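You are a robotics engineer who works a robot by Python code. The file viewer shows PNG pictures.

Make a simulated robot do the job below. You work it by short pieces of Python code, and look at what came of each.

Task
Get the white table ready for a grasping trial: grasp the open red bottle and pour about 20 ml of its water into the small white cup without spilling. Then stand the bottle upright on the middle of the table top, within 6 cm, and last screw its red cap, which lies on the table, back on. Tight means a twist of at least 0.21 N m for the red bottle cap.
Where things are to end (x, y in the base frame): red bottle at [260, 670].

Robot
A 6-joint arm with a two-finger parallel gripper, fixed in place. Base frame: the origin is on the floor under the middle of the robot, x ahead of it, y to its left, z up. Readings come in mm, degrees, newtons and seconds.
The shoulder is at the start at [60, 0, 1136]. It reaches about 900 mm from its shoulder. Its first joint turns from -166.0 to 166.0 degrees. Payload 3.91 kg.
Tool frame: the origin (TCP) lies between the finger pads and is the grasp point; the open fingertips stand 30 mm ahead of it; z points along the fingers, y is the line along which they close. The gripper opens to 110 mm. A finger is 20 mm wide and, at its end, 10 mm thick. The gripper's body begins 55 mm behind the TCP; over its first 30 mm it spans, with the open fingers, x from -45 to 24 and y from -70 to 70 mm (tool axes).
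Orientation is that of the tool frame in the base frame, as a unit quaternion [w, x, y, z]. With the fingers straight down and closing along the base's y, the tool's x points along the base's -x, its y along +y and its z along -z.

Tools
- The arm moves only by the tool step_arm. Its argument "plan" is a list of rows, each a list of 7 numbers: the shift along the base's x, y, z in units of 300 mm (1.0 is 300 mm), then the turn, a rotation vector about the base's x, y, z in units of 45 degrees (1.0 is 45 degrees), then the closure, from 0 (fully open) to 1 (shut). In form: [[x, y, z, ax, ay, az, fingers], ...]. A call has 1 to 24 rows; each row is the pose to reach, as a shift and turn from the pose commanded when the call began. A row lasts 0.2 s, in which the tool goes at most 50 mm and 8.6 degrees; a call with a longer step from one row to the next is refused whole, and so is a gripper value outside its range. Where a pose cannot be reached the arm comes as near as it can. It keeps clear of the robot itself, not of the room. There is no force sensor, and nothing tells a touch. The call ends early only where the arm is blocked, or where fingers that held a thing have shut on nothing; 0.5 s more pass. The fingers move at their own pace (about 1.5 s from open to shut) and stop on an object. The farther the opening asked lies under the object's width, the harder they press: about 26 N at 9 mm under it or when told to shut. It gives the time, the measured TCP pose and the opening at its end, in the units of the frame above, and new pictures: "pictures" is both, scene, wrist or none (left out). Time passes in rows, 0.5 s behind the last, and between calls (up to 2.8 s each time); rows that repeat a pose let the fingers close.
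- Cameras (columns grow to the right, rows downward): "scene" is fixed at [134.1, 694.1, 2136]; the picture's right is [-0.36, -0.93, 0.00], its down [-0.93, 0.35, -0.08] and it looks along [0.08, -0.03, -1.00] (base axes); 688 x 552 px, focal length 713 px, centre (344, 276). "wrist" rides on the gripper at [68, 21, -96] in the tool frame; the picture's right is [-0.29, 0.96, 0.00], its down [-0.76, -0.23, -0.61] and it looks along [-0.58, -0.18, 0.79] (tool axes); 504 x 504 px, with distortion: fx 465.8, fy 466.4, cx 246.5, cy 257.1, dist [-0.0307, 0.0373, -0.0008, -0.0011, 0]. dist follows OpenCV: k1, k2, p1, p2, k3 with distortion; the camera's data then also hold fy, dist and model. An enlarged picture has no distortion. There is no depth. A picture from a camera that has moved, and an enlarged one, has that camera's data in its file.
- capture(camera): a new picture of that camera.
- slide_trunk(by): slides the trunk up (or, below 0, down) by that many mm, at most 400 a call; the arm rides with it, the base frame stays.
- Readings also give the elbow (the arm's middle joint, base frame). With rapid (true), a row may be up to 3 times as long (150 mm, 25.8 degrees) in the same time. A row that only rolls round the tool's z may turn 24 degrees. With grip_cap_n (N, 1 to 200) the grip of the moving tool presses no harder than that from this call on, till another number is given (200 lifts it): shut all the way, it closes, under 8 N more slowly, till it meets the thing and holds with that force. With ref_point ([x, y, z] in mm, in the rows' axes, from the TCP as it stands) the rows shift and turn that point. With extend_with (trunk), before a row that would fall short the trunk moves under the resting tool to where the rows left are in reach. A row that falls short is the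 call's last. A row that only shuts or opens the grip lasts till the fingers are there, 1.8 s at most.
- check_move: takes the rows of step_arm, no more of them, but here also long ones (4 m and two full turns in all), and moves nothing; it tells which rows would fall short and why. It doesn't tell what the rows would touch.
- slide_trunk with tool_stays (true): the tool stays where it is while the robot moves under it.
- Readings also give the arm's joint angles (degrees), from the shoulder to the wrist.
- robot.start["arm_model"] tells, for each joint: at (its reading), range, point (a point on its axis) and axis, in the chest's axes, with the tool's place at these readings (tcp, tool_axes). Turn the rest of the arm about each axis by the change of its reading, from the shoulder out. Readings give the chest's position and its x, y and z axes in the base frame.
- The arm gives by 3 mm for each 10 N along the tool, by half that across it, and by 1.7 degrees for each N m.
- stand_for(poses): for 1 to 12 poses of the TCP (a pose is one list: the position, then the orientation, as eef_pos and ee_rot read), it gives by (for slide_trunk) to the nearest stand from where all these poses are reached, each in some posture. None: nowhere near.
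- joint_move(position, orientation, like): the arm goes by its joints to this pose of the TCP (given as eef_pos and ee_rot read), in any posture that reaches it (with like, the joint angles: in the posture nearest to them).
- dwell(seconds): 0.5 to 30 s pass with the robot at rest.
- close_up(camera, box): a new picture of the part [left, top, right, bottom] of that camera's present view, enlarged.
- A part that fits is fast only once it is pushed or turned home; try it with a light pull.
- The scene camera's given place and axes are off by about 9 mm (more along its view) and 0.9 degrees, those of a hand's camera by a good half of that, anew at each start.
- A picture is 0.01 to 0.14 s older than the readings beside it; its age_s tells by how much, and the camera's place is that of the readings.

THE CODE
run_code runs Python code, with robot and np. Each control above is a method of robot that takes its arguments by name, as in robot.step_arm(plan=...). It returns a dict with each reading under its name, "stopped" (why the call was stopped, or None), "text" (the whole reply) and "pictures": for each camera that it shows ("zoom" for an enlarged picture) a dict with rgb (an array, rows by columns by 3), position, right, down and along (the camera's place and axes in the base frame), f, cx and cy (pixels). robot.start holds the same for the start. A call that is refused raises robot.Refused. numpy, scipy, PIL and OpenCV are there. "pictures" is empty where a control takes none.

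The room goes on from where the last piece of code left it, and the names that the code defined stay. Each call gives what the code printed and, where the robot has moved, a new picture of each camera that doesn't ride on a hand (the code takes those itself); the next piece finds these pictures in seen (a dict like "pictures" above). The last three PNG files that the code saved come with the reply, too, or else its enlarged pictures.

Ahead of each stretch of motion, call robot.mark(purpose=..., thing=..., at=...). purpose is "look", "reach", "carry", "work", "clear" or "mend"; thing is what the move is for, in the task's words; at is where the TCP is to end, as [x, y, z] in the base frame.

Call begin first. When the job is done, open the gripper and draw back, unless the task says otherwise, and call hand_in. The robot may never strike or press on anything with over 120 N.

Request:
begin()

```text
The code runs in /workdir/runs/start0.
clock: 0.0
eef_pos: [-314.4, 570.1, 1092.2]
ee_rot: [0.0, 0.0, 1.0, 0.001]
opening: 110.0
joint angles: [-123.3, 75.2, 0.0, 2.8, 0.0, 101.9, 123.2]
elbow: [-130.3, 287.4, 1257.2]
trunk travel left (down, up): [-576.0, 14.0]
chest position: [-0.8, 3.2, 1136.3]
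chest axes: [[1.0, 0.0002, 0.0013], [-0.0002, 1.0, -0.0019], [-0.0013, 0.0019, 1.0]]
at 0 s; pictures: scene
```

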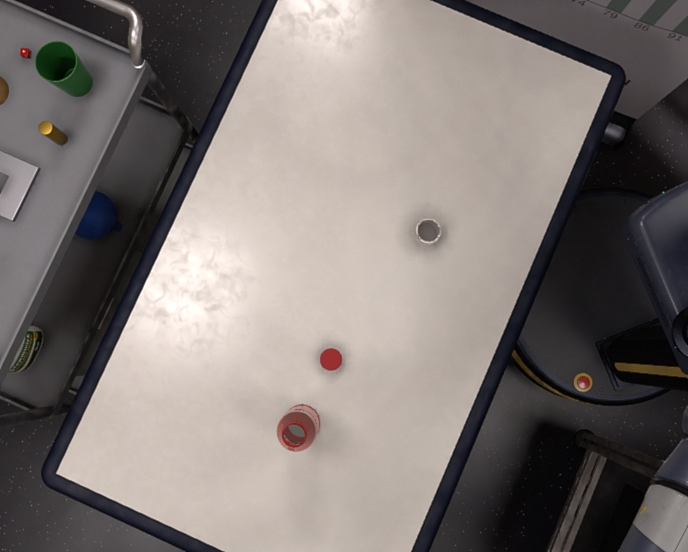

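```python
from PIL import Image
import json
s=robot.start
for k,v in s.items():
    if k!='pictures': print(k, v)
for k,p in s['pictures'].items(): print(k,{a:b for a,b in p.items() if a!='rgb'})
def save(p,n): Image.fromarray(np.asarray(p['rgb']).astype(np.uint8)).save(n)
def info(p): print({a:b for a,b in p.items() if a!='rgb'})
r=robot.close_up(camera='scene',box=[250,335,380,465]); z1=r['pictures']['zoom']; save(z1,'z1.png'); info(z1)
r=robot.close_up(camera='scene',box=[378,181,478,281]); z2=r['pictures']['zoom']; save(z2,'z2.png'); info(z2)
r=robot.capture(camera='wrist'); w0=r['pictures']['wrist']; save(w0,'w0.png'); info(w0)
```

```text
stopped None
text clock: 0.0
eef_pos: [-314.4, 570.1, 1092.2]
ee_rot: [0.0, 0.0, 1.0, 0.001]
opening: 110.0
joint angles: [-123.3, 75.2, 0.0, 2.8, 0.0, 101.9, 123.2]
elbow: [-130.3, 287.4, 1257.2]
trunk travel left (down, up): [-576.0, 14.0]
chest position: [-0.8, 3.2, 1136.3]
chest axes: [[1.0, 0.0002, 0.0013], [-0.0002, 1.0, -0.0019], [-0.0013, 0.0019, 1.0]]
clock 0.0
eef_pos [-314.4, 570.1, 1092.2]
ee_rot [0.0, 0.0, 1.0, 0.001]
opening 110.0
joint angles [-123.3, 75.2, 0.0, 2.8, 0.0, 101.9, 123.2]
elbow [-130.3, 287.4, 1257.2]
trunk travel left (down, up) [-576.0, 14.0]
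chest position [-0.8, 3.2, 1136.3]
chest axes [[1.0, 0.0002, 0.0013], [-0.0002, 1.0, -0.0019], [-0.0013, 0.0019, 1.0]]
arm_model {'at': [-123.27, 75.16, 0.0, 2.76, -0.02, 101.85, 123.25], 'range': [[-164.0, 164.0], [-84.0, 118.0], [0.0, 0.0], [2.0, 152.0], [-164.0, 164.0], [-115.0, 115.0], [-172.0, 172.0]], 'point': [[61.2, -1.9, -165.5], [61.4, -2.2, 0.1], [3.6, 86.0, 28.3], [-127.2, 285.3, 123.1], [-188.3, 378.5, 116.6], [-310.8, 565.2, 164.9], [-311.0, 565.6, 94.9]], 'axis': [[-0.0013, 0.0019, -1.0], [-0.8361, -0.5485, 0.0], [0.0, 0.0, 0.0], [-0.8361, -0.5485, 0.0], [-0.5361, 0.8172, 0.2116], [-0.8362, -0.5485, -0.0003], [-0.0032, 0.0055, -1.0]], 'slides': [False, False, False, False, False, False, False], 'tcp': [-311.5, 566.3, -40.1], 'tool_axes': [[-1.0, -0.0003, 0.0032], [-0.0003, 1.0, 0.0055], [-0.0032, 0.0055, -1.0]]}
scene {'position': array([ 134.1,  694.1, 2136. ]), 'right': array([-0.3556, -0.9347,  0.    ]), 'down': array([-0.9314,  0.3543, -0.0839]), 'along': array([ 0.0784, -0.0298, -0.9965]), 'f': 713.3, 'cx': 344.0, 'cy': 276.0, 'age_s': 0.041}
wrist {'position': array([-382.2,  590. , 1189.4]), 'right': array([0.29  , 0.957 , 0.0022]), 'down': array([ 0.7602, -0.2318,  0.607 ]), 'along': array([ 0.5814, -0.1743, -0.7947]), 'f': 465.8, 'cx': 246.5, 'cy': 257.1, 'fy': 466.4, 'dist': array([-0.0307,  0.0373, -0.0008, -0.0011,  0.    ]), 'model': 'radial', 'age_s': 0.026}
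{'position': array([ 134.1,  694.1, 2136. ]), 'right': array([-0.3556, -0.9347,  0.    ]), 'down': array([-0.9314,  0.3543, -0.0839]), 'along': array([ 0.0784, -0.0298, -0.9965]), 'f': 3028.6, 'cx': 467.1, 'cy': -250.5, 'age_s': 0.041}
{'position': array([ 134.1,  694.1, 2136. ]), 'right': array([-0.3556, -0.9347,  0.    ]), 'down': array([-0.9314,  0.3543, -0.0839]), 'along': array([ 0.0784, -0.0298, -0.9965]), 'f': 3937.1, 'cx': -119.7, 'cy': 524.4, 'age_s': 0.041}
{'position': array([-382.2,  590. , 1189.4]), 'right': array([0.29  , 0.957 , 0.0022]), 'down': array([ 0.7602, -0.2318,  0.607 ]), 'along': array([ 0.5814, -0.1743, -0.7947]), 'f': 465.8, 'cx': 246.5, 'cy': 257.1, 'fy': 466.4, 'dist': array([-0.0307,  0.0373, -0.0008, -0.0011,  0.    ]), 'model': 'radial', 'age_s': 0.026}
at 0 s; pictures: z1.png, z2.png, w0.png
```

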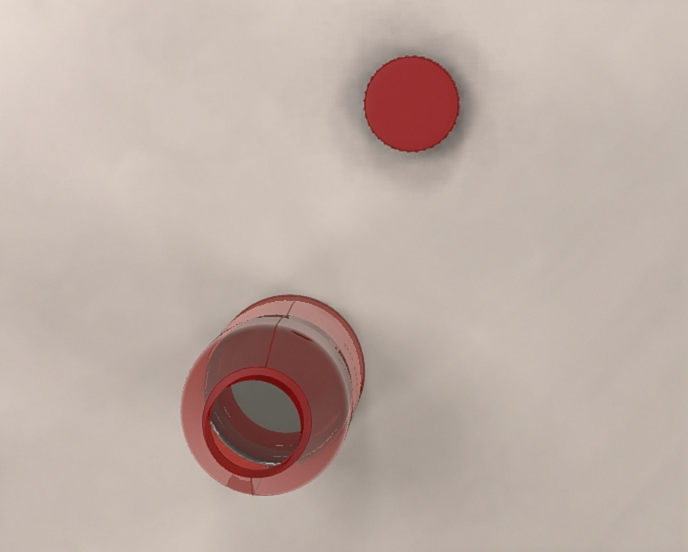

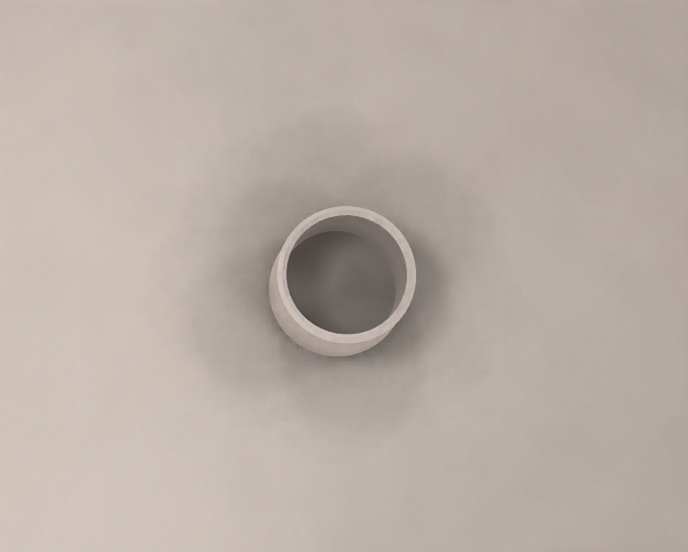

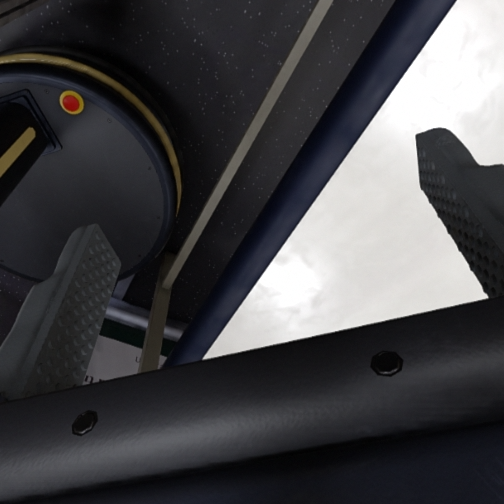

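```python
import cv2
from scipy.spatial.transform import Rotation as Rot
from scipy.optimize import least_squares
def ray(p,u,v):
    if 'dist' in p and p['dist'] is not None:
        K=np.array([[p['f'],0,p['cx']],[0,p.get('fy',p['f']),p['cy']],[0,0,1]])
        x,y=cv2.undistortPoints(np.array([[[u,v]]],float),K,np.array(p['dist'],float))[0,0]
    else: x,y=(u-p['cx'])/p['f'],(v-p['cy'])/p['f']
    d=np.array(p['along'])+x*np.array(p['right'])+y*np.array(p['down'])
    return d/np.linalg.norm(d)
def atz(p,u,v,z):
    d=ray(p,u,v); return p['position']+d*(z-p['position'][2])/d[2]
def proj(p,X):
    X=np.atleast_2d(X)-p['position']
    c=np.stack([X@p['right'],X@p['down'],X@p['along']],1)
    if 'dist' in p and p['dist'] is not None:
        K=np.array([[p['f'],0,p['cx']],[0,p.get('fy',p['f']),p['cy']],[0,0,1]])
        return cv2.projectPoints(c,np.zeros(3),np.zeros(3),K,np.array(p['dist'],float))[0][:,0]
    return np.stack([p['cx']+p['f']*c[:,0]/c[:,2],p['cy']+p['f']*c[:,1]/c[:,2]],1)
S0=s['pictures']['scene']
g=S0['rgb'].astype(float).mean(2); gw=w0['rgb'].astype(float).mean(2)
se=[]
for v in range(110,540,20):
    u0=int(612+(v-76)*(413-612)/(552-76))
    row=g[v,u0-12:u0+12]; th=(row[:4].mean()+row.min())/2
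    i=np.argmax(row<th); se.append((u0-12+i-1+(row[i-1]-th)/(row[i-1]-row[i]),v))
we=[]
for v in range(10,350,20):
    u0=int(456+v*(203-456)/360)
    row=gw[v,u0-12:u0+12]; th=(row[-4:].mean()+row.min())/2
    i=np.argmax(row>th); we.append((u0-12+i-1+(row[i-1]-th)/(row[i-1]-row[i]),v))
for z in (650,700,750,800,850,900):
    a=np.array([atz(S0,*q,z) for q in se]); b=np.array([atz(w0,*q,z) for q in we])
    print(z,np.polyfit(a[:,0],a[:,1],1),np.polyfit(b[:,0],b[:,1],1),b[[0,-1],0], atz(S0,57,475,z),atz(S0,612,76,z))
def tri(obs):
    A=np.zeros((3,3));b=np.zeros(3)
    for p,u,v in obs:
        d=ray(p,u,v);M=np.eye(3)-np.outer(d,d);A+=M;b+=M@p['position']
    X=np.linalg.solve(A,b)
    return X,[np.linalg.norm(np.cross(X-p['position'],ray(p,u,v))) for p,u,v in obs]
print(tri([(S0,583.5,382),(w0,71,102)]))
r=robot.close_up(camera='scene',box=[263,398,335,456]); z3=r['pictures']['zoom']; save(z3,'z1.png'); info(z3)
```

```text
650 [ -0.9875612  406.64143478] [ -0.99271619 533.90853386] [-235.68067515  145.90393232] [  78.19637988 1342.64648276  650.        ] [448.63728706 -39.48801758 650.        ]
700 [ -0.9875612  420.76964883] [ -0.99271619 503.93776434] [-249.26237007   96.95102795] [  80.07738998 1320.82459572  700.        ] [438.05393285 -14.80470609 700.        ]
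750 [ -0.9875612  434.89786288] [ -0.99271619 473.96699482] [-262.844065     47.99812358] [  81.95840008 1299.00270868  750.        ] [427.47057865   9.87860541 750.        ]
800 [ -0.9875612  449.02607694] [ -0.99271619 443.99622529] [-276.42575992   -0.95478078] [  83.83941018 1277.18082164  800.        ] [416.88722444  34.5619169  800.        ]
850 [ -0.9875612  463.15429099] [ -0.99271619 414.02545577] [-290.00745485  -49.90768515] [  85.72042027 1255.35893461  850.        ] [406.30387023  59.24522839 850.        ]
900 [ -0.9875612  477.28250504] [ -0.99271619 384.05468625] [-303.58914977  -98.86058952] [  87.60143037 1233.53704757  900.        ] [395.72051602  83.92853989 900.        ]
(array([-189.5198555 ,  171.32106562,  296.32167257]), [np.float64(8.092722570527513), np.float64(8.092722570527405)])
{'position': array([ 134.1,  694.1, 2136. ]), 'right': array([-0.3556, -0.9347,  0.    ]), 'down': array([-0.9314,  0.3543, -0.0839]), 'along': array([ 0.0784, -0.0298, -0.9965]), 'f': 6788.2, 'cx': 772.3, 'cy': -1161.1, 'age_s': 0.041}
at 0 s; pictures: z1.png
```

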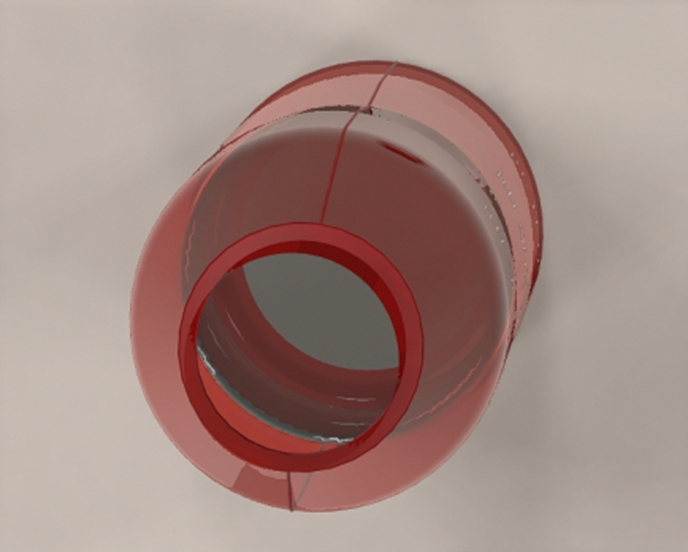

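```python
ZT=795
print('bottle',atz(z3,368,236,ZT),'cap',atz(z1,411.5,104,ZT+15),'cup',atz(z2,347,274,ZT+40))
am=s['arm_model']; Q0=np.array(am['at']); RNG=np.array(am['range']); PT=np.array(am['point']); AX=np.array(am['axis'])
CH=np.array(s['chest position']); CA=np.array(s['chest axes']).T
IDX=[0,1,3,4,5,6]
def fk(q,dz=0,allp=False):
    R=np.eye(3);t=np.zeros(3);pts=[]
    for i in IDX:
        pts.append(R@PT[i]+t)
        Ri=Rot.from_rotvec(AX[i]/np.linalg.norm(AX[i])*np.radians(q[i]-Q0[i])).as_matrix()
        t=t+R@(PT[i]-Ri@PT[i]); R=R@Ri
    p=CA@(R@np.array(am['tcp'])+t)+CH+[0,0,dz]; M=CA@R@np.array(am['tool_axes']).T
    if allp: return p,M,[CA@x+CH+[0,0,dz] for x in pts]
    return p,M
def ik(p,M,q0,dz=0):
    def f(x):
        q=np.zeros(7);q[IDX]=x;pp,MM=fk(q,dz)
        return np.r_[pp-p,200*Rot.from_matrix(MM@M.T).as_rotvec()]
    x0=np.clip(np.array(q0,float)[IDX],RNG[IDX,0]+1e-3,RNG[IDX,1]-1e-3)
    r=least_squares(f,x0,bounds=(RNG[IDX,0],RNG[IDX,1]))
    q=np.zeros(7);q[IDX]=r.x;return q,np.linalg.norm(r.fun)
def q2M(q): return Rot.from_quat([q[1],q[2],q[3],q[0]]).as_matrix()
def M2q(M):
    x=Rot.from_matrix(M).as_quat(); return [float(x[3]),float(x[0]),float(x[1]),float(x[2])]
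def side(yaw,pitch,roll=0):
    y,p=np.radians([yaw,pitch])
    z=np.array([np.cos(y)*np.cos(p),np.sin(y)*np.cos(p),-np.sin(p)])
    x=np.array([np.cos(y)*np.sin(p),np.sin(y)*np.sin(p),np.cos(p)])
    return np.stack([x,np.cross(z,x),z],1)@Rot.from_euler('z',roll,degrees=True).as_matrix()
np.set_printoptions(precision=2,suppress=True,linewidth=160)
print(fk(Q0))
B=atz(z3,368,236,ZT)
for dz in (0,-100,-200):
  for yaw in (45,55,65,75,120,135):
    M=side(yaw,10);p=B+[0,0,75]
    for seed in ([-100,70,0,50,110,50,60],[-100,70,0,50,-110,50,-60],[-100,70,0,50,-70,-50,-110],[-100,70,0,50,70,-50,110]):
        q,e=ik(p,M,seed,dz)
        if e<1: print(dz,yaw,q,round(e,1))
```

```text
bottle [ 12.25137436 824.77768463 795.        ] cap [102.35349524 732.08927732 810.        ] cup [259.43299953 479.9733024  835.        ]
(array([-312.36,  569.36, 1094.72]), array([[-1., -0., -0.],
       [-0.,  1.,  0.],
       [ 0.,  0., -1.]]))
0 65 [-101.77  105.61    0.      7.98   75.14  -37.6   115.92] 0.0
0 65 [-101.78  105.61    0.      7.98 -104.86   37.6   -64.08] 0.0
0 65 [-101.77  105.61    0.      7.98   75.14  -37.6   115.92] 0.0
0 75 [ -99.09   99.87    0.     21.02 -127.85   30.61  -43.48] 0.0
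0 75 [-99.08  99.87   0.    21.01  52.15 -30.6  136.52] 0.0
0 120 [-85.36 104.18   0.    11.17 108.75  36.23  60.35] 0.0
0 120 [ -85.36  104.18    0.     11.17  -71.26  -36.23 -119.65] 0.0
0 120 [ -85.36  104.18    0.     11.17  -71.26  -36.23 -119.65] 0.0
-100 55 [-103.99   95.66    0.     10.98   88.56  -48.03  103.45] 0.0
-100 55 [-104.     95.66    0.     10.98  -91.43   48.03  -76.55] 0.0
-100 55 [-103.99   95.66    0.     10.98   88.56  -48.03  103.45] 0.0
-100 65 [-101.77   88.59    0.     26.55   73.21  -38.02  118.36] 0.0
-100 65 [-101.78   88.59    0.     26.56 -106.79   38.02  -61.64] 0.0
-100 65 [-101.77   88.59    0.     26.55   73.21  -38.02  118.36] 0.0
-100 75 [-99.08  84.96   0.    34.8   53.67 -29.93 134.76] 0.0
-100 75 [ -99.09   84.96    0.     34.81 -126.33   29.93  -45.24] 0.0
-100 75 [-99.08  84.96   0.    34.8   53.67 -29.93 134.76] 0.0
-100 120 [-85.36  87.82   0.    28.31 109.74  36.49  59.12] 0.0
-100 120 [ -85.36   87.82    0.     28.31  -70.26  -36.48 -120.88] 0.0
-100 120 [ -85.36   87.82    0.     28.31  -70.26  -36.48 -120.88] 0.0
-100 135 [-82.13  99.83   0.     2.    86.5   51.71  82.75] 0.9
-100 135 [-82.13  99.83   0.     2.   -93.5  -51.71 -97.25] 0.9
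-100 135 [-82.13  99.83   0.     2.   -93.5  -51.71 -97.25] 0.9
-200 55 [-103.99   83.11    0.     19.83   91.89  -48.04   98.47] 0.0
-200 55 [-104.     83.11    0.     19.83  -88.1    48.05  -81.53] 0.0
-200 55 [-103.99   83.11    0.     19.83   91.89  -48.04   98.47] 0.0
-200 65 [-101.77   77.15    0.     32.5    80.22  -36.75  109.54] 0.0
-200 65 [-101.78   77.15    0.     32.5   -99.77   36.76  -70.46] 0.0
-200 65 [-101.77   77.15    0.     32.5    80.22  -36.75  109.54] 0.0
-200 75 [-99.08  73.68   0.    39.94  63.43 -26.71 123.68] 0.0
-200 75 [ -99.09   73.68    0.     39.95 -116.57   26.71  -56.31] 0.0
-200 75 [-99.08  73.68   0.    39.94  63.43 -26.71 123.68] 0.0
-200 120 [-85.36  76.42   0.    34.05 102.17  34.93  68.43] 0.0
-200 120 [ -85.36   76.42    0.     34.05  -77.83  -34.93 -111.57] 0.0
-200 120 [ -85.36   76.42    0.     34.05  -77.83  -34.93 -111.57] 0.0
-200 135 [-82.1   86.17   0.    13.37  84.7   52.07  85.66] 0.0
-200 135 [-82.11  86.17   0.    13.37 -95.3  -52.07 -94.35] 0.0
-200 135 [-82.11  86.17   0.    13.37 -95.3  -52.07 -94.35] 0.0
at 0 s; pictures: none, as the robot has not moved
```

```python
r=robot.close_up(camera='scene',box=[440,352,688,552]); save(r['pictures']['zoom'],'z1.png')
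CP=np.array([68,21,-96.]); 
Mst=q2M(s['ee_rot'])
CAMR=Mst.T@np.stack([w0['right'],w0['down'],w0['along']],1); CP=Mst.T@(w0['position']-np.array(s['eef_pos'])); print(CAMR,CP)
def wcam(p,M):
    R=M@CAMR
    return dict(position=p+M@CP,right=R[:,0],down=R[:,1],along=R[:,2],f=465.8,cx=246.5,cy=257.1)
CUP=atz(z2,347,274,ZT+40); CAP=atz(z1,411.5,104,ZT+15)
dz=-110
Mg=side(65,10)
pv=B+[0,0,200]-170*np.array([np.cos(np.radians(65)),np.sin(np.radians(65)),0])
qv,e=ik(pv,Mg,[-100,70,0,50,-110,50,-60],dz);print(pv,qv,e)
for t in np.linspace(0,1,21):
    q=Q0+(qv-Q0)*t;p,M=fk(q,dz);c=wcam(p,M)
    o=[proj(c,X)[0].round() if (X-c['position'])@c['along']>0 else None for X in (CUP,CAP,B+[0,0,160])]
    print(round(t,2),p,M[:,2],c['position'].round(),o)
```

```text
[[-0.29 -0.76 -0.58]
 [ 0.96 -0.23 -0.18]
 [-0.   -0.61  0.79]] [ 67.8   20.09 -97.16]
[-59.59 670.71 995.  ] [-112.89   54.99    0.     72.75 -110.06   51.06  -48.96] 2.747651150978076e-13
0.0 [-312.36  569.36  984.72] [-0.  0. -1.] [-380.  589. 1082.] [array([310., 545.]), array([519., 424.]), array([795., 527.])]
0.05 [-290.49  582.6   977.08] [ 0.08  0.05 -1.  ] [-368.  589. 1069.] [array([231., 511.]), array([435., 398.]), array([662., 495.])]
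0.1 [-267.87  594.76  971.24] [ 0.16  0.1  -0.98] [-353.  587. 1056.] [array([156., 473.]), array([365., 369.]), array([560., 466.])]
0.15 [-244.92  605.89  967.22] [ 0.24  0.15 -0.96] [-336.  585. 1042.] [array([ 81., 428.]), array([304., 336.]), array([480., 438.])]
0.2 [-222.04  616.04  965.  ] [ 0.32  0.2  -0.93] [-317.  581. 1030.] [array([  6., 374.]), array([252., 298.]), array([414., 411.])]
0.25 [-199.61  625.27  964.5 ] [ 0.39  0.24 -0.89] [-295.  577. 1018.] [array([-70., 306.]), array([208., 253.]), array([360., 382.])]
0.3 [-178.    633.65  965.59] [ 0.46  0.29 -0.84] [-272.  572. 1009.] [array([-150.,  217.]), array([174., 201.]), array([316., 353.])]
0.35 [-157.55  641.26  968.07] [ 0.52  0.33 -0.78] [-247.  568. 1001.] [array([-234.,   99.]), array([152., 142.]), array([282., 323.])]
0.4 [-138.55  648.16  971.69] [ 0.58  0.38 -0.72] [-220.  564.  997.] [array([-323.,  -69.]), array([145.,  76.]), array([255., 292.])]
0.45 [-121.25  654.4   976.19] [ 0.62  0.42 -0.66] [-193.  560.  995.] [array([-414., -317.]), array([156.,   7.]), array([237., 262.])]
0.5 [-105.84  660.01  981.25] [ 0.65  0.47 -0.6 ] [-167.  558.  997.] [array([-501., -712.]), array([188., -61.]), array([227., 234.])]
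0.55 [-92.46 665.   986.55] [ 0.68  0.51 -0.53] [-142.  556. 1002.] [array([ -551., -1403.]), array([ 244., -117.]), array([223., 208.])]
0.6 [-81.2  669.36 991.75] [ 0.69  0.56 -0.46] [-119.  557. 1010.] [array([ -449., -2780.]), array([ 318., -152.]), array([224., 187.])]
0.65 [-72.08 673.04 996.51] [ 0.69  0.61 -0.4 ] [ -99.  558. 1020.] [array([  331., -6081.]), array([ 401., -156.]), array([227., 171.])]
0.7 [ -65.08  675.97 1000.52] [ 0.67  0.65 -0.34] [ -82.  561. 1031.] [array([  4392., -15111.]), array([ 479., -126.]), array([231., 158.])]
0.75 [ -60.1   678.06 1003.49] [ 0.65  0.7  -0.29] [ -70.  565. 1043.] [array([ 12028., -20383.]), array([537., -69.]), array([235., 148.])]
0.8 [ -57.02  679.17 1005.14] [ 0.62  0.74 -0.25] [ -63.  570. 1055.] [array([ 7745., -7464.]), array([569.,   5.]), array([237., 139.])]
0.85 [ -55.66  679.16 1005.25] [ 0.58  0.79 -0.22] [ -60.  575. 1065.] [array([ 4402., -2332.]), array([574.,  82.]), array([238., 128.])]
0.9 [ -55.81  677.86 1003.67] [ 0.53  0.83 -0.19] [ -62.  580. 1073.] [array([2869., -631.]), array([558., 152.]), array([239., 115.])]
0.95 [ -57.21  675.1  1000.27] [ 0.48  0.86 -0.18] [ -68.  584. 1078.] [array([2055.,   64.]), array([526., 210.]), array([243.,  98.])]
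1.0 [-59.59 670.71 995.  ] [ 0.42  0.89 -0.17] [ -77.  586. 1079.] [array([1557.,  396.]), array([487., 254.]), array([252.,  79.])]
at 0 s; pictures: z1.png
```

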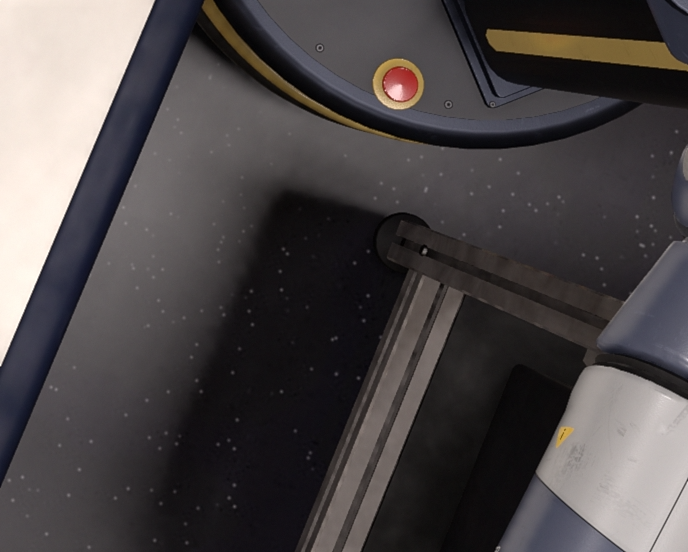

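```python
for pos,yaw,pitch,roll in (([-225,615,990],20,52,180),([-225,615,990],25,52,175),([-225,615,990],20,48,172),([-225,615,990],15,50,168)):
    M=side(yaw,pitch,roll);p=np.array(pos,float);c=wcam(p,M)
    print(ik(p,M,Q0+[0,0,0,20,-20,0,0],dz),[proj(c,X)[0].round() for X in (CUP,CAP,B,B+[0,0,165])])
```

```text
(array([-125.38,   78.79,    0.  ,    2.  ,  -38.31,  105.01,   96.47]), np.float64(8.391203012589875)) [array([ 81., 265.]), array([289., 169.]), array([402.,  97.]), array([455., 267.])]
(array([-125.51,   78.74,    0.  ,    2.  ,  -38.55,  103.58,   87.53]), np.float64(0.8589555072979687)) [array([ 18., 252.]), array([248., 176.]), array([363., 121.]), array([399., 287.])]
(array([-126.27,   79.56,    0.  ,    2.  ,  -42.26,  105.25,   88.47]), np.float64(9.383094359547718)) [array([ 38., 220.]), array([265., 147.]), array([384.,  90.]), array([415., 264.])]
(array([-125.65,   79.19,    0.  ,    2.  ,  -39.83,  106.62,   88.32]), np.float64(16.67954762081494)) [array([ 61., 223.]), array([285., 158.]), array([407., 105.]), array([432., 280.])]
at 0 s; pictures: none, as the robot has not moved
```

```python
from scipy.spatial.transform import Slerp
st={'p':np.array(s['eef_pos'],float),'M':q2M(s['ee_rot']),'g':0.0,'r':s}
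def show(r):
    print('t',r['clock'],'pos',r['eef_pos'],'err',(np.array(r['eef_pos'])-st['p']).round(1),'rot err',np.degrees(Rot.from_matrix(q2M(r['ee_rot'])@st['M'].T).as_rotvec()).round(2),'open',r['opening'],'q',r['joint angles'],'chest',r['chest position'],'stopped',r['stopped'])
def rows_of(path):
    rows=[]
    for w in path:
        p,M=w[0],w[1]; g=w[2] if len(w)>2 else st['g']
        rows.append([*((p-st['p'])/300),*(np.degrees(Rot.from_matrix(M@st['M'].T).as_rotvec())/45),g])
    return [[float(x) for x in r] for r in rows]
def go(path,quiet=False,**kw):
    r=robot.step_arm(plan=rows_of(path),**kw)
    st['p'],st['M']=np.array(path[-1][0],float),path[-1][1]
    if len(path[-1])>2: st['g']=path[-1][2]
    st['r']=r
    if not quiet or r['stopped']: show(r)
    if r['stopped']: print(r['text'])
    return r
def steps(path):
    P=[(st['p'],st['M'])]+list(path)
    return np.array([[np.linalg.norm(b[0]-a[0]),np.degrees(Rot.from_matrix(b[1]@a[1].T).magnitude())] for a,b in zip(P,P[1:])])
def ease(n,a=2,b=2):
    w=np.ones(n)
    for i in range(min(a,n)): w[i]=min(w[i],(i+1)/(a+1))
    for i in range(min(b,n)): w[-1-i]=min(w[-1-i],(i+1)/(b+1))
    return np.clip(np.cumsum(w)/w.sum(),0,1)
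def line(p0,M0,p1,M1,n,a=2,b=2):
    sl=Slerp([0,1],Rot.from_matrix([M0,M1]))
    return [(p0+(p1-p0)*t,sl(t).as_matrix()) for t in ease(n,a,b)]
def cdz(): return st['r']['chest position'][2]-CH[2]
def jpath(path,every=1):
    q=np.array(st['r']['joint angles'])
    for i,w in enumerate(path):
        q,e=ik(w[0]+np.array([0,0,2.5]),w[1],q,cdz())
        if i%every==0 or i==len(path)-1: print(i,w[0].round(),q.round(),round(e,1))
robot.mark(purpose='reach',thing='red bottle',at=[12,825,875])
r=robot.slide_trunk(by=-100); st['p']=st['p']+[0,0,-100]; st['r']=r; show(r)
pA=np.array([-212,595,1000.]);MA=side(20,44,182)
path=line(st['p'],st['M'],pA,MA,8)
print(steps(path).max(0)); jpath(path); print(robot.check_move(plan=rows_of(path))['text'])
print([proj(wcam(pA,MA),X)[0].round() for X in (CUP,CAP,B,B+[0,0,165])])
```

```text
t 1.8 pos [-314.1, 569.6, 994.1] err [ 0.3 -0.5  1.9] rot err [0. 0. 0.] open 110.0 q [-123.3, 75.2, 0.0, 2.4, 0.0, 102.1, 123.3] chest [-3.4, 2.2, 1036.9] stopped None
[17.61  8.2 ]
0 [-309.  571.  993.] [-124.   76.    0.    2.   -2.  103.  122.] 2.1
1 [-297.  574.  994.] [-124.   76.    0.    2.   -7.  104.  120.] 3.8
2 [-280.  578.  995.] [-125.   76.    0.    2.  -15.  106.  115.] 5.0
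3 [-263.  583.  996.] [-126.   77.    0.    2.  -23.  107.  111.] 4.6
4 [-246.  587.  997.] [-126.   78.    0.    2.  -31.  108.  107.] 2.6
5 [-229.  591.  999.] [-127.   78.    0.    4.  -38.  108.  103.] 0.0
6 [-218.  594. 1000.] [-127.   76.    0.    9.  -43.  105.  102.] 0.0
7 [-212.  595. 1000.] [-127.   75.    0.   12.  -45.  104.  102.] 0.0
would fall short: row 2, 3, 4, 5, 6, 7, 8 (row 2: the arm would meet the robot's body; short by 11.0 mm and 6.0 degrees; no clear posture reaches the last pose from here; with extend_with the robot looks for a place from which the rows are in reach)
[array([ 86., 211.]), array([299.,  98.]), array([420.,  12.]), array([477., 193.])]
at 2 s; pictures: scene
```

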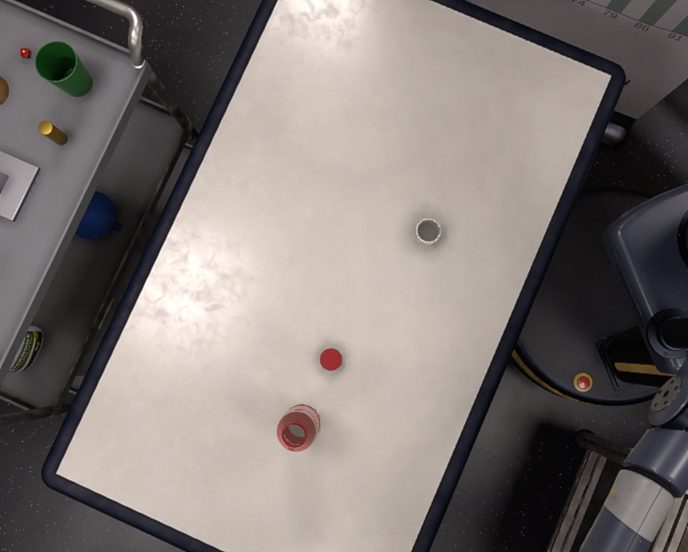

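```python
def jline(qs,n,a=2,b=2,pend=None):
    from scipy.interpolate import CubicSpline
    q0=np.array(st['r']['joint angles'],float); dzz=cdz()
    p0,M0=fk(q0,dzz); off=st['p']-p0
    K=np.array([q0]+list(qs)); 
    F=[fk(q,dzz) for q in K]
    d=[max(np.abs(y-x).max()/8,np.linalg.norm(g[0]-f[0])/45) for x,y,f,g in zip(K,K[1:],F,F[1:])]
    tt=np.r_[0,np.cumsum(d)]/np.sum(d); cs=CubicSpline(tt,K,bc_type='natural')
    out=[]
    for t in ease(n,a,b):
        p,M=fk(cs(t),dzz); out.append((p+off*(1-t),M))
    return out
for pos,yaw,pitch,roll in (([-205,600,1000],32,42,196),([-200,600,1000],28,42,192),([-200,600,1000],35,42,200)):
    pA=np.array(pos,float);MA=side(yaw,pitch,roll)
    qA,e=ik(pA,MA,Q0+[0,0,0,20,-20,0,0],cdz()); print(qA,e,[proj(wcam(pA,MA),X)[0].round() for X in (CUP,CAP,B,B+[0,0,165])])
    path=jline([qA],9); print(steps(path).max(0),robot.check_move(plan=rows_of(path))['text'])
```

```text
[-127.29   66.56    0.     30.7   -47.73   89.06  114.93] 1.2496275473343198e-13 [array([ 51., 254.]), array([247., 106.]), array([350.,   4.]), array([438., 169.])]
[18.68  7.59] would fall short: row 2, 3, 4, 5, 6, 7, 8, 9 (row 2: the arm would meet the robot's body; short by 10.0 mm and 3.0 degrees; no clear posture reaches the last pose from here; it does with the tool turned by [-11.0, 27.0, 6.0] degrees about the base axes; with extend_with the robot looks for a place from which the rows are in reach)
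[-126.83   68.42    0.     27.02  -47.33   92.88  111.96] 2.352829395957445e-13 [array([ 59., 235.]), array([263.,  93.]), array([373.,  -8.]), array([455., 165.])]
[19.27  7.54] would fall short: row 2, 3, 4, 5, 6, 7, 8, 9 (row 2: the arm would meet the robot's body; short by 8.0 mm and 3.0 degrees; no clear posture reaches the last pose from here; it does with the tool turned by [-10.0, 28.0, 5.0] degrees about the base axes; with extend_with the robot looks for a place from which the rows are in reach)
[-126.99   64.1     0.     35.54  -48.2    85.03  118.51] 3.2588639474738597e-13 [array([ 48., 271.]), array([240., 112.]), array([338.,   6.]), array([434., 165.])]
[19.45  7.58] would fall short: row 2, 3, 4, 5, 6, 7, 8, 9 (row 2: the arm would meet the robot's body; short by 9.0 mm and 3.0 degrees; no clear posture reaches the last pose from here; it does with the tool turned by [-5.0, 14.0, 4.0] degrees about the base axes; with extend_with the robot looks for a place from which the rows are in reach)
at 2 s; pictures: scene
```

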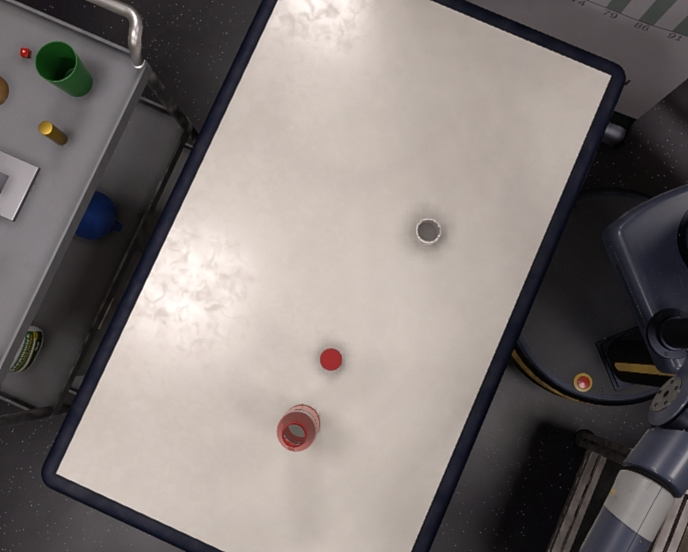

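```python
for pos,yaw,pitch,roll in (([-180,625,1000],20,45,182),([-175,630,1000],20,46,182),([-185,625,1000],25,46,188)):
    pA=np.array(pos,float);MA=side(yaw,pitch,roll)
    qA,e=ik(pA,MA,Q0+[0,0,0,20,-20,0,0],cdz()); print(qA,e,[proj(wcam(pA,MA),X)[0].round() for X in (CUP,CAP,B,B+[0,0,165])])
    path=jline([qA],9); print(steps(path).max(0),robot.check_move(plan=rows_of(path))['text'])
```

```text
[-123.26   77.95    0.      6.51  -45.    103.28   97.5 ] 1.2743649322277152e-13 [array([ 57., 214.]), array([278.,  93.]), array([405.,  -3.]), array([468., 193.])]
[22.9   7.04] every row is in reach
[-122.48   78.52    0.      4.93  -44.2   103.37   96.44] 2.176107561312568e-13 [array([ 54., 220.]), array([276.,  97.]), array([403.,   1.]), array([468., 198.])]
[23.71  6.9 ] every row is in reach
[-123.6    73.46    0.     15.18  -43.78   96.95  103.27] 1.3371295776026964e-13 [array([ 50., 242.]), array([262., 109.]), array([379.,  11.]), array([454., 194.])]
[21.93  6.97] every row is in reach
at 2 s; pictures: scene
```

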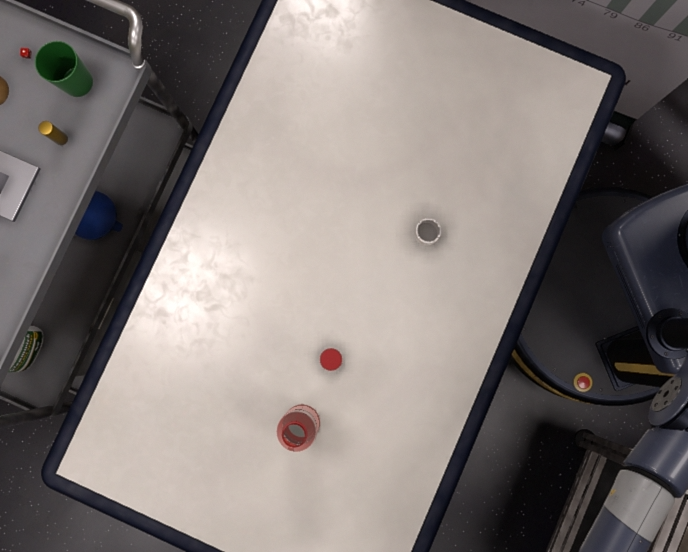

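```python
pA=np.array([-172,622,1000.]);MA=side(21,47,179)
qA,e=ik(pA,MA,Q0+[0,0,0,20,-20,0,0],cdz()); print(qA,e,[proj(wcam(pA,MA),X)[0].round() for X in (CUP,CAP,B,B+[0,0,165])])
path=jline([qA],8); t=robot.check_move(plan=rows_of(path))['text']; print(steps(path).max(0),t)
assert 'every row' in t
r=go(path,pictures='wrist'); wA=r['pictures']['wrist']; rA=r; save(wA,'w.png')
```

```text
[-122.45   73.27    0.     15.14  -42.58   98.96   96.35] 6.490975644616781e-13 [array([ 42., 215.]), array([276., 104.]), array([408.,  18.]), array([464., 213.])]
[27.08  8.31] every row is in reach
t 4.7 pos [-169.4, 622.3, 1002.3] err [2.6 0.3 2.3] rot err [-0.33 -0.08  0.05] open 110.0 q [-122.2, 72.2, 0.0, 16.6, -42.5, 98.6, 96.2] chest [-3.3, 2.2, 1036.9] stopped None
at 5 s; pictures: scene, w.png
```

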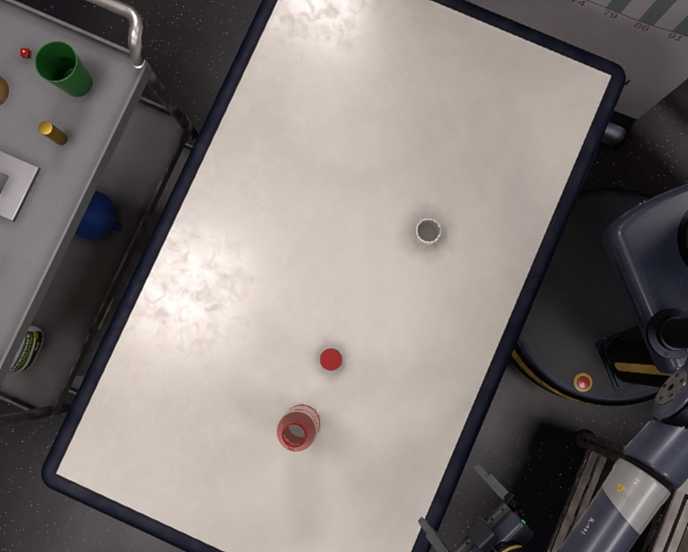

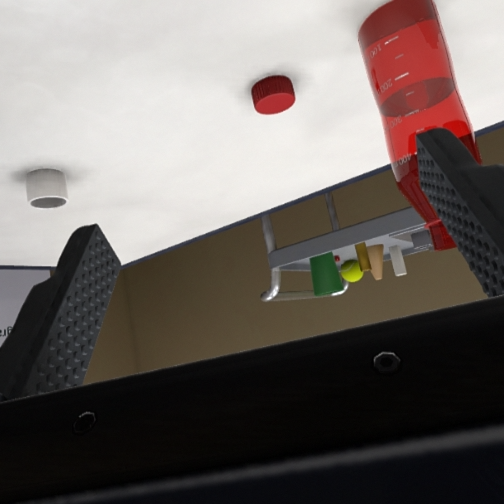

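```python
def cu(cam,box,n=None):
    r=robot.close_up(camera=cam,box=[int(round(b)) for b in box]); p=r['pictures']['zoom']
    if n: save(p,n)
    return p
r=robot.capture(camera='wrist'); wA=r['pictures']['wrist']; print(r['text']); info(wA)
aCup=cu('wrist',[5,147,89,231],'z1.png'); aCap=cu('wrist',[231,52,315,136],'z2.png'); aBot=cu('wrist',[240,0,504,264],'z3.png')
aBot2=cu('wrist',[335,0,485,150]); aTop=cu('wrist',[400,185,484,269])
for p in (aCup,aCap,aBot): info(p)
sA=cu('scene',[405,452,530,552])
```

```text
taken
{'position': array([-286. ,  597.9, 1024.9]), 'right': array([-0.16,  0.97,  0.18]), 'down': array([ 0.21, -0.15,  0.97]), 'along': array([ 0.96,  0.19, -0.18]), 'f': 465.8, 'cx': 246.5, 'cy': 257.1, 'fy': 466.4, 'dist': array([-0.03,  0.04, -0.  , -0.  ,  0.  ]), 'model': 'radial', 'age_s': 0.023}
{'position': array([-286. ,  597.9, 1024.9]), 'right': array([-0.16,  0.97,  0.18]), 'down': array([ 0.21, -0.15,  0.97]), 'along': array([ 0.96,  0.19, -0.18]), 'f': 2775.0, 'cx': 1444.0, 'cy': 658.4, 'age_s': 0.023}
{'position': array([-286. ,  597.9, 1024.9]), 'right': array([-0.16,  0.97,  0.18]), 'down': array([ 0.21, -0.15,  0.97]), 'along': array([ 0.96,  0.19, -0.18]), 'f': 2775.0, 'cx': 92.7, 'cy': 1225.2, 'age_s': 0.023}
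{'position': array([-286. ,  597.9, 1024.9]), 'right': array([-0.16,  0.97,  0.18]), 'down': array([ 0.21, -0.15,  0.97]), 'along': array([ 0.96,  0.19, -0.18]), 'f': 882.6, 'cx': 12.2, 'cy': 489.8, 'age_s': 0.023}
at 5 s; pictures: z1.png, z2.png, z3.png
```

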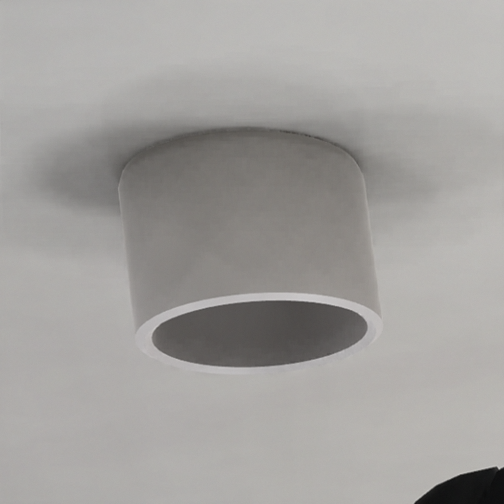

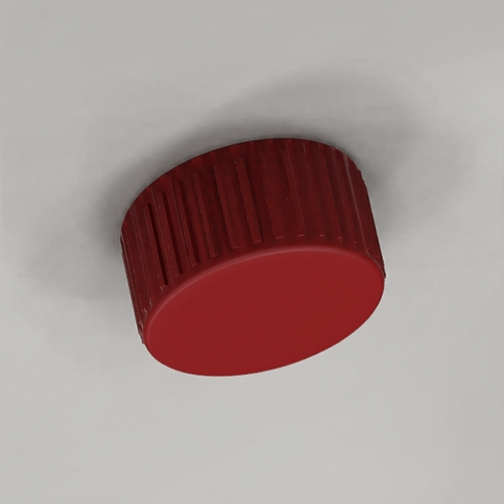

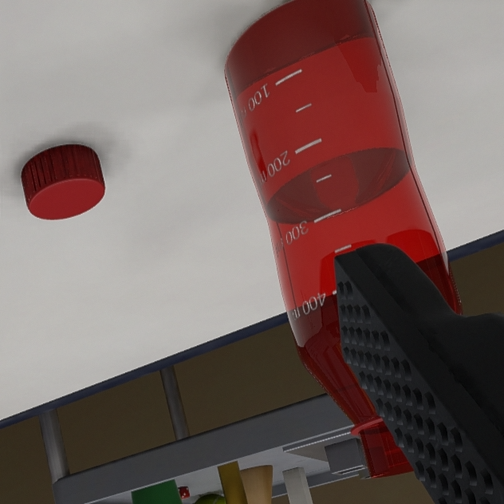

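```python
print('cup rim',tri([(z2,347,274),(aCup,259,333)]))
print('cap top',tri([(z1,411.5,104),(aCap,264,311)]))
print('mouth',tri([(z3,301,346),(aBot,398,472)]))
save(aTop,'z1.png'); save(aBot2,'z2.png'); save(sA,'z3.png')
pm=np.array(rA['eef_pos']);Mm=q2M(rA['ee_rot'])
print(proj(sA,np.array([pm+Mm@[x,y,30] for y in (-65,-55,55,65) for x in (-10,10)])))
```

```text
cup rim (array([261.08, 482.24, 823.57]), [np.float64(4.134788374850629), np.float64(4.134788374850732)])
cap top (array([102.74, 730.89, 810.48]), [np.float64(1.2444863477357246), np.float64(1.2444863477355275)])
mouth (array([ 19.93, 817.99, 983.81]), [np.float64(6.230783338026298), np.float64(6.230783338026528)])
[[375.57  39.7 ]
 [402.4   68.84]
 [350.19  63.6 ]
 [377.31  92.48]
 [ 69.77 327.54]
 [100.13 353.58]
 [ 44.18 351.63]
 [ 74.83 377.41]]
at 5 s; pictures: z1.png, z2.png, z3.png
```

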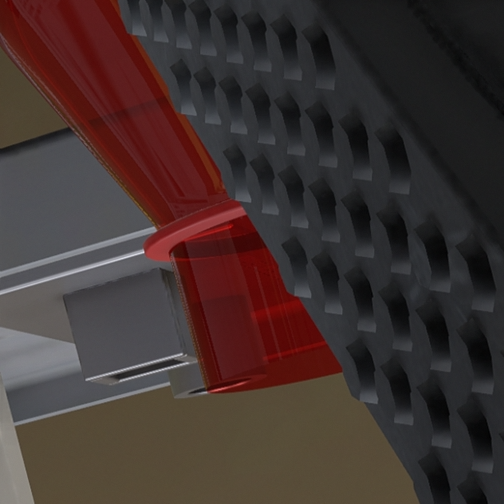

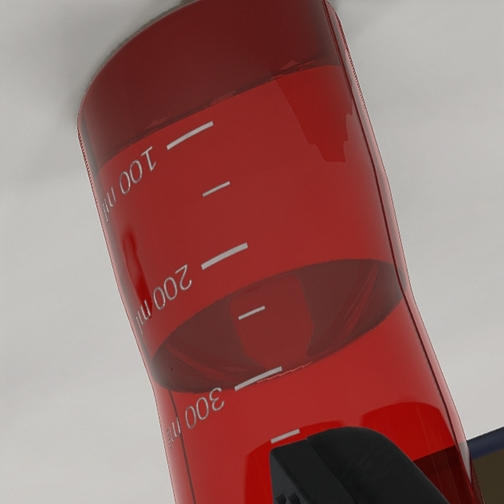

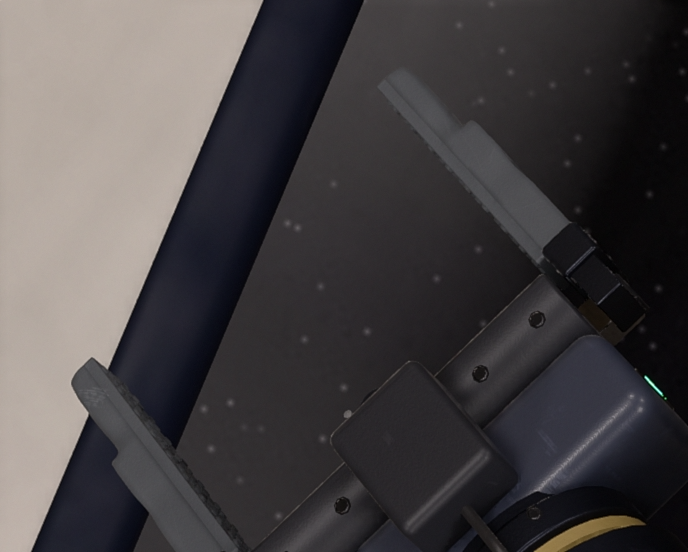

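```python
B=np.array([16,821,790.])
def hd(a): return np.array([np.cos(np.radians(a)),np.sin(np.radians(a)),0])
pv=B+[0,0,205]-175*hd(65); Mg=side(65,10)
qv,e=ik(pv+[0,0,2.5],Mg,[-100,70,0,50,-110,50,-60],cdz());print(pv,qv,e)
path=jline([qv],24,1,1); path[-1]=(pv,Mg)
print(steps(path).T); print(np.array([w[0] for w in path]).round().T)
print([round(np.linalg.norm((w[0]-B)[:2])) for w in path])
print(robot.check_move(plan=rows_of(path))['text'])
```

```text
[-57.96 662.4  995.  ] [-113.08   54.93    0.     74.79 -111.37   51.9   -46.66] 4.1596252092032525e-13
[[ 6.59 12.84 12.35 11.81 11.21 10.56  9.87  9.13  8.35  7.53  6.68  5.8   4.91  4.04  3.22  2.56  2.24  2.45  3.1   3.99  5.01  6.09  7.2   6.22]
 [ 3.89  7.53  7.69  7.85  8.    8.15  8.29  8.42  8.55  8.67  8.78  8.89  8.99  9.08  9.17  9.25  9.32  9.39  9.45  9.5   9.55  9.59  9.63  4.82]]
[[-166. -155. -144. -133. -124. -114. -106.  -98.  -91.  -84.  -79.  -74.  -70.  -66.  -63.  -61.  -59.  -58.  -57.  -57.  -57.  -57.  -58.  -58.]
 [ 625.  631.  636.  641.  646.  650.  654.  658.  662.  665.  668.  671.  673.  675.  676.  677.  677.  677.  676.  674.  672.  669.  665.  662.]
 [1001. 1003. 1005. 1007. 1010. 1012. 1015. 1018. 1020. 1022. 1024. 1025. 1026. 1027. 1027. 1026. 1025. 1023. 1020. 1016. 1012. 1007. 1001.  995.]]
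[268, 256, 245, 234, 224, 215, 206, 199, 192, 185, 180, 175, 171, 168, 165, 163, 162, 162, 162, 164, 166, 169, 173, 175]
would fall short: row 22, 23, 24 (row 22: joint 6 at its end (1 is at the shoulder); short by 4.0 mm and 95.0 degrees; another posture of the arm reaches the last pose; with extend_with the robot looks for a place from which the rows are in reach)
at 5 s; pictures: scene
```

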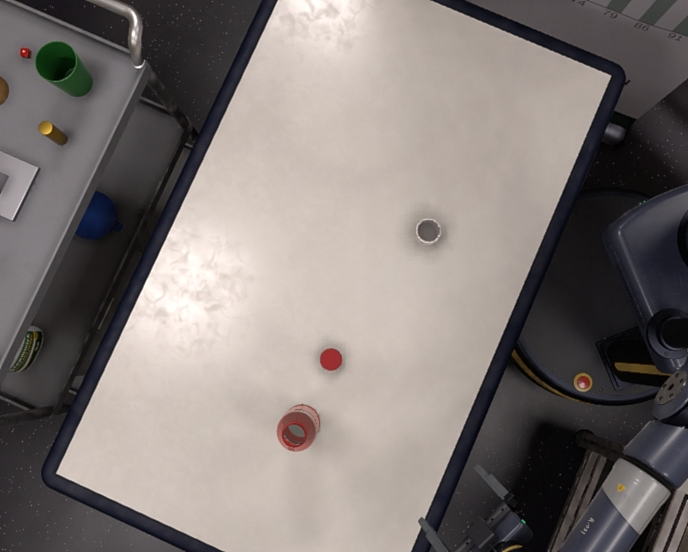

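```python
path=jline([qv],28,1,2); path[-1]=(pv,Mg)
print(steps(path).max(0))
p1,p2=path[:12],path[12:]
t=robot.check_move(plan=rows_of(p1))['text']; assert 'every row' in t,t
rB=go(p1)
wB=robot.capture(camera='wrist')['pictures']['wrist']; save(wB,'z1.png')
def around(cam,p,X,h,n=None):
    u,v=proj(p,X)[0]; W,H=(504,504) if cam=='wrist' else (688,552)
    hu=h*W/H
    u=np.clip(u,hu,W-hu);v=np.clip(v,h,H-h)
    return cu(cam,[u-hu,v-h,u+hu,v+h],n)
bTop=around('wrist',wB,B+[0,0,185],60); bCap=around('wrist',wB,CAP,55)
sB=around('scene',S0,np.array(rB['eef_pos']),60)
t=robot.check_move(plan=rows_of(p2))['text']; assert 'every row' in t,t
rC=go(p2)
wC=robot.capture(camera='wrist')['pictures']['wrist']; save(wC,'z2.png')
cTop=around('wrist',wC,B+[0,0,185],70,'z3.png'); cCap=around('wrist',wC,CAP,55)
sC=around('scene',S0,np.array(rC['eef_pos']),60)
```

```text
[11.2   8.35]
t 7.6 pos [-78.9, 665.7, 1024.1] err [ 2.8 -1.   1.1] rot err [-0.06 -0.08 -0.28] open 110.0 q [-118.2, 64.3, 0.0, 42.4, -72.4, 78.4, 34.5] chest [-3.1, 2.2, 1036.9] stopped None
t 11.2 pos [-57.3, 659.9, 997.2] err [ 0.7 -2.5  2.2] rot err [ 0.11 -0.12  0.09] open 110.0 q [-112.9, 54.5, 0.0, 75.6, -112.0, 52.0, -46.0] chest [-2.9, 2.1, 1036.9] stopped None
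at 11 s; pictures: scene, z1.png, z2.png, z3.png
```

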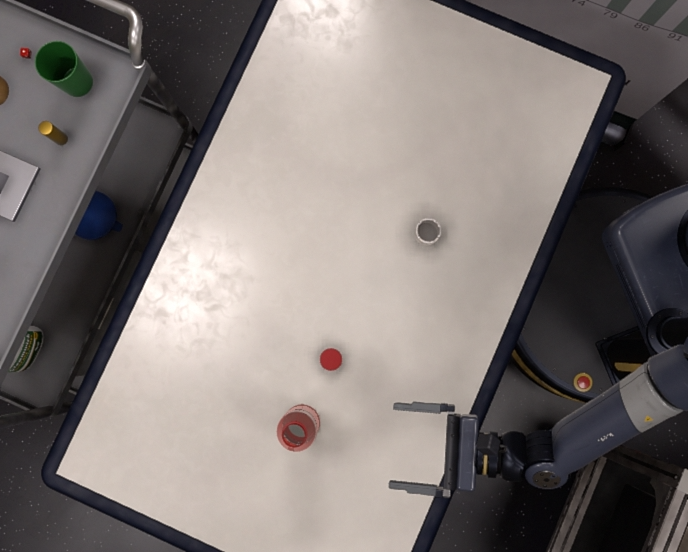

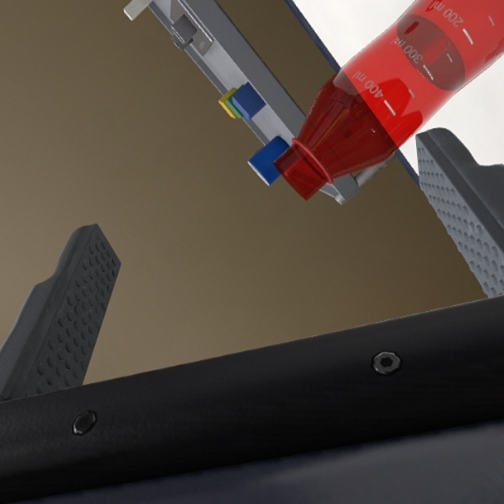

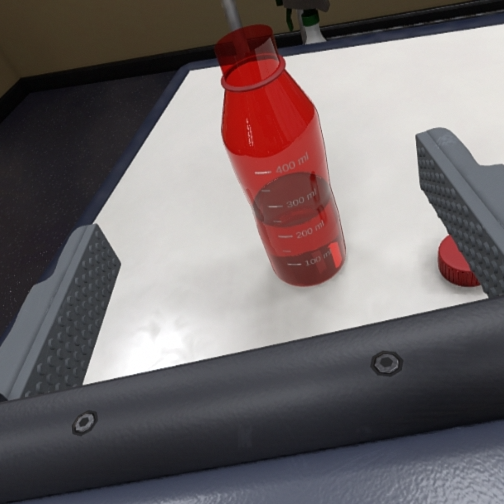

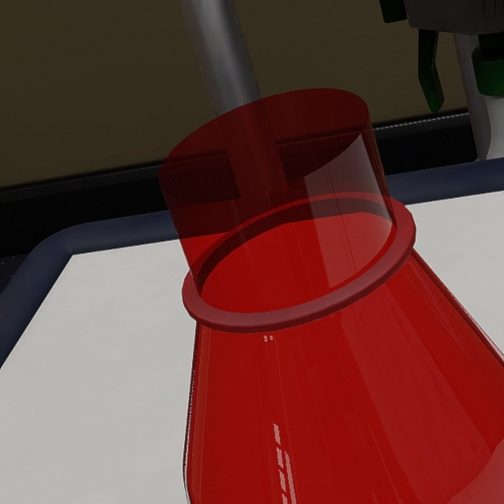

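```python
cBot=cu('wrist',[140,15,420,295],'z1.png'); cLow=cu('wrist',[228,155,368,295],'z2.png'); save(bTop,'z3.png')
cF1=cu('wrist',[40,205,140,305]); cF2=cu('wrist',[395,110,495,210])
```

```text
at 11 s; pictures: z1.png, z2.png, z3.png
```

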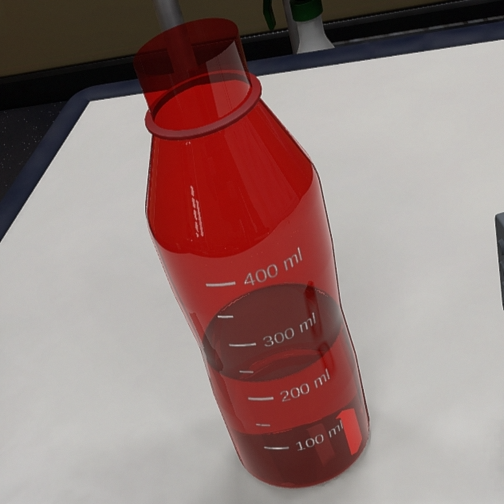

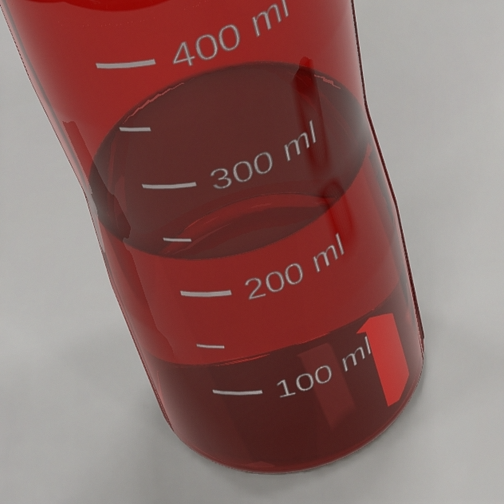

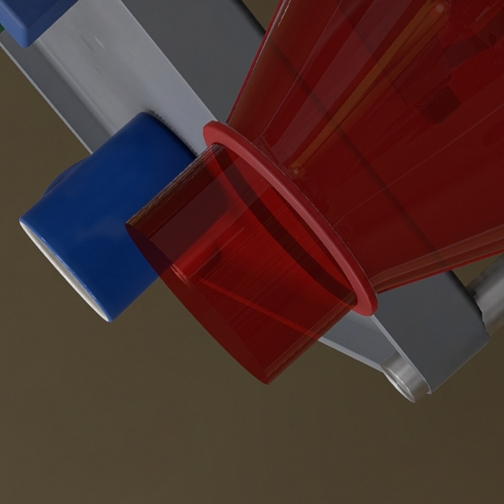

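```python
save(sB,'z1.png'); save(sC,'z2.png'); save(cCap,'z3.png')
for rr,pp in ((rB,sB),(rC,sC)):
    pm=np.array(rr['eef_pos']);Mm=q2M(rr['ee_rot'])
    print(proj(pp,np.array([pm+Mm@[x,y,30] for y in (-55,55) for x in (-10,10)])))
print(proj(wC,np.array([pm+Mm@[x,y,30] for y in (-55,55) for x in (-10,10)])))
print(rC['ee_rot'],repr(wC['right'].tolist()))
```

```text
[[251.67 187.87]
 [288.91 140.86]
 [254.49 297.38]
 [288.74 253.38]]
[[250.07 423.13]
 [243.48 433.75]
 [271.04 101.26]
 [264.87 106.16]]
[[101.   260.09]
 [ 70.98 211.82]
 [434.69 175.17]
 [430.65 111.92]]
[-0.346, 0.645, 0.412, 0.543] [0.847, -0.4493, -0.2843]
at 11 s; pictures: z1.png, z2.png, z3.png
```

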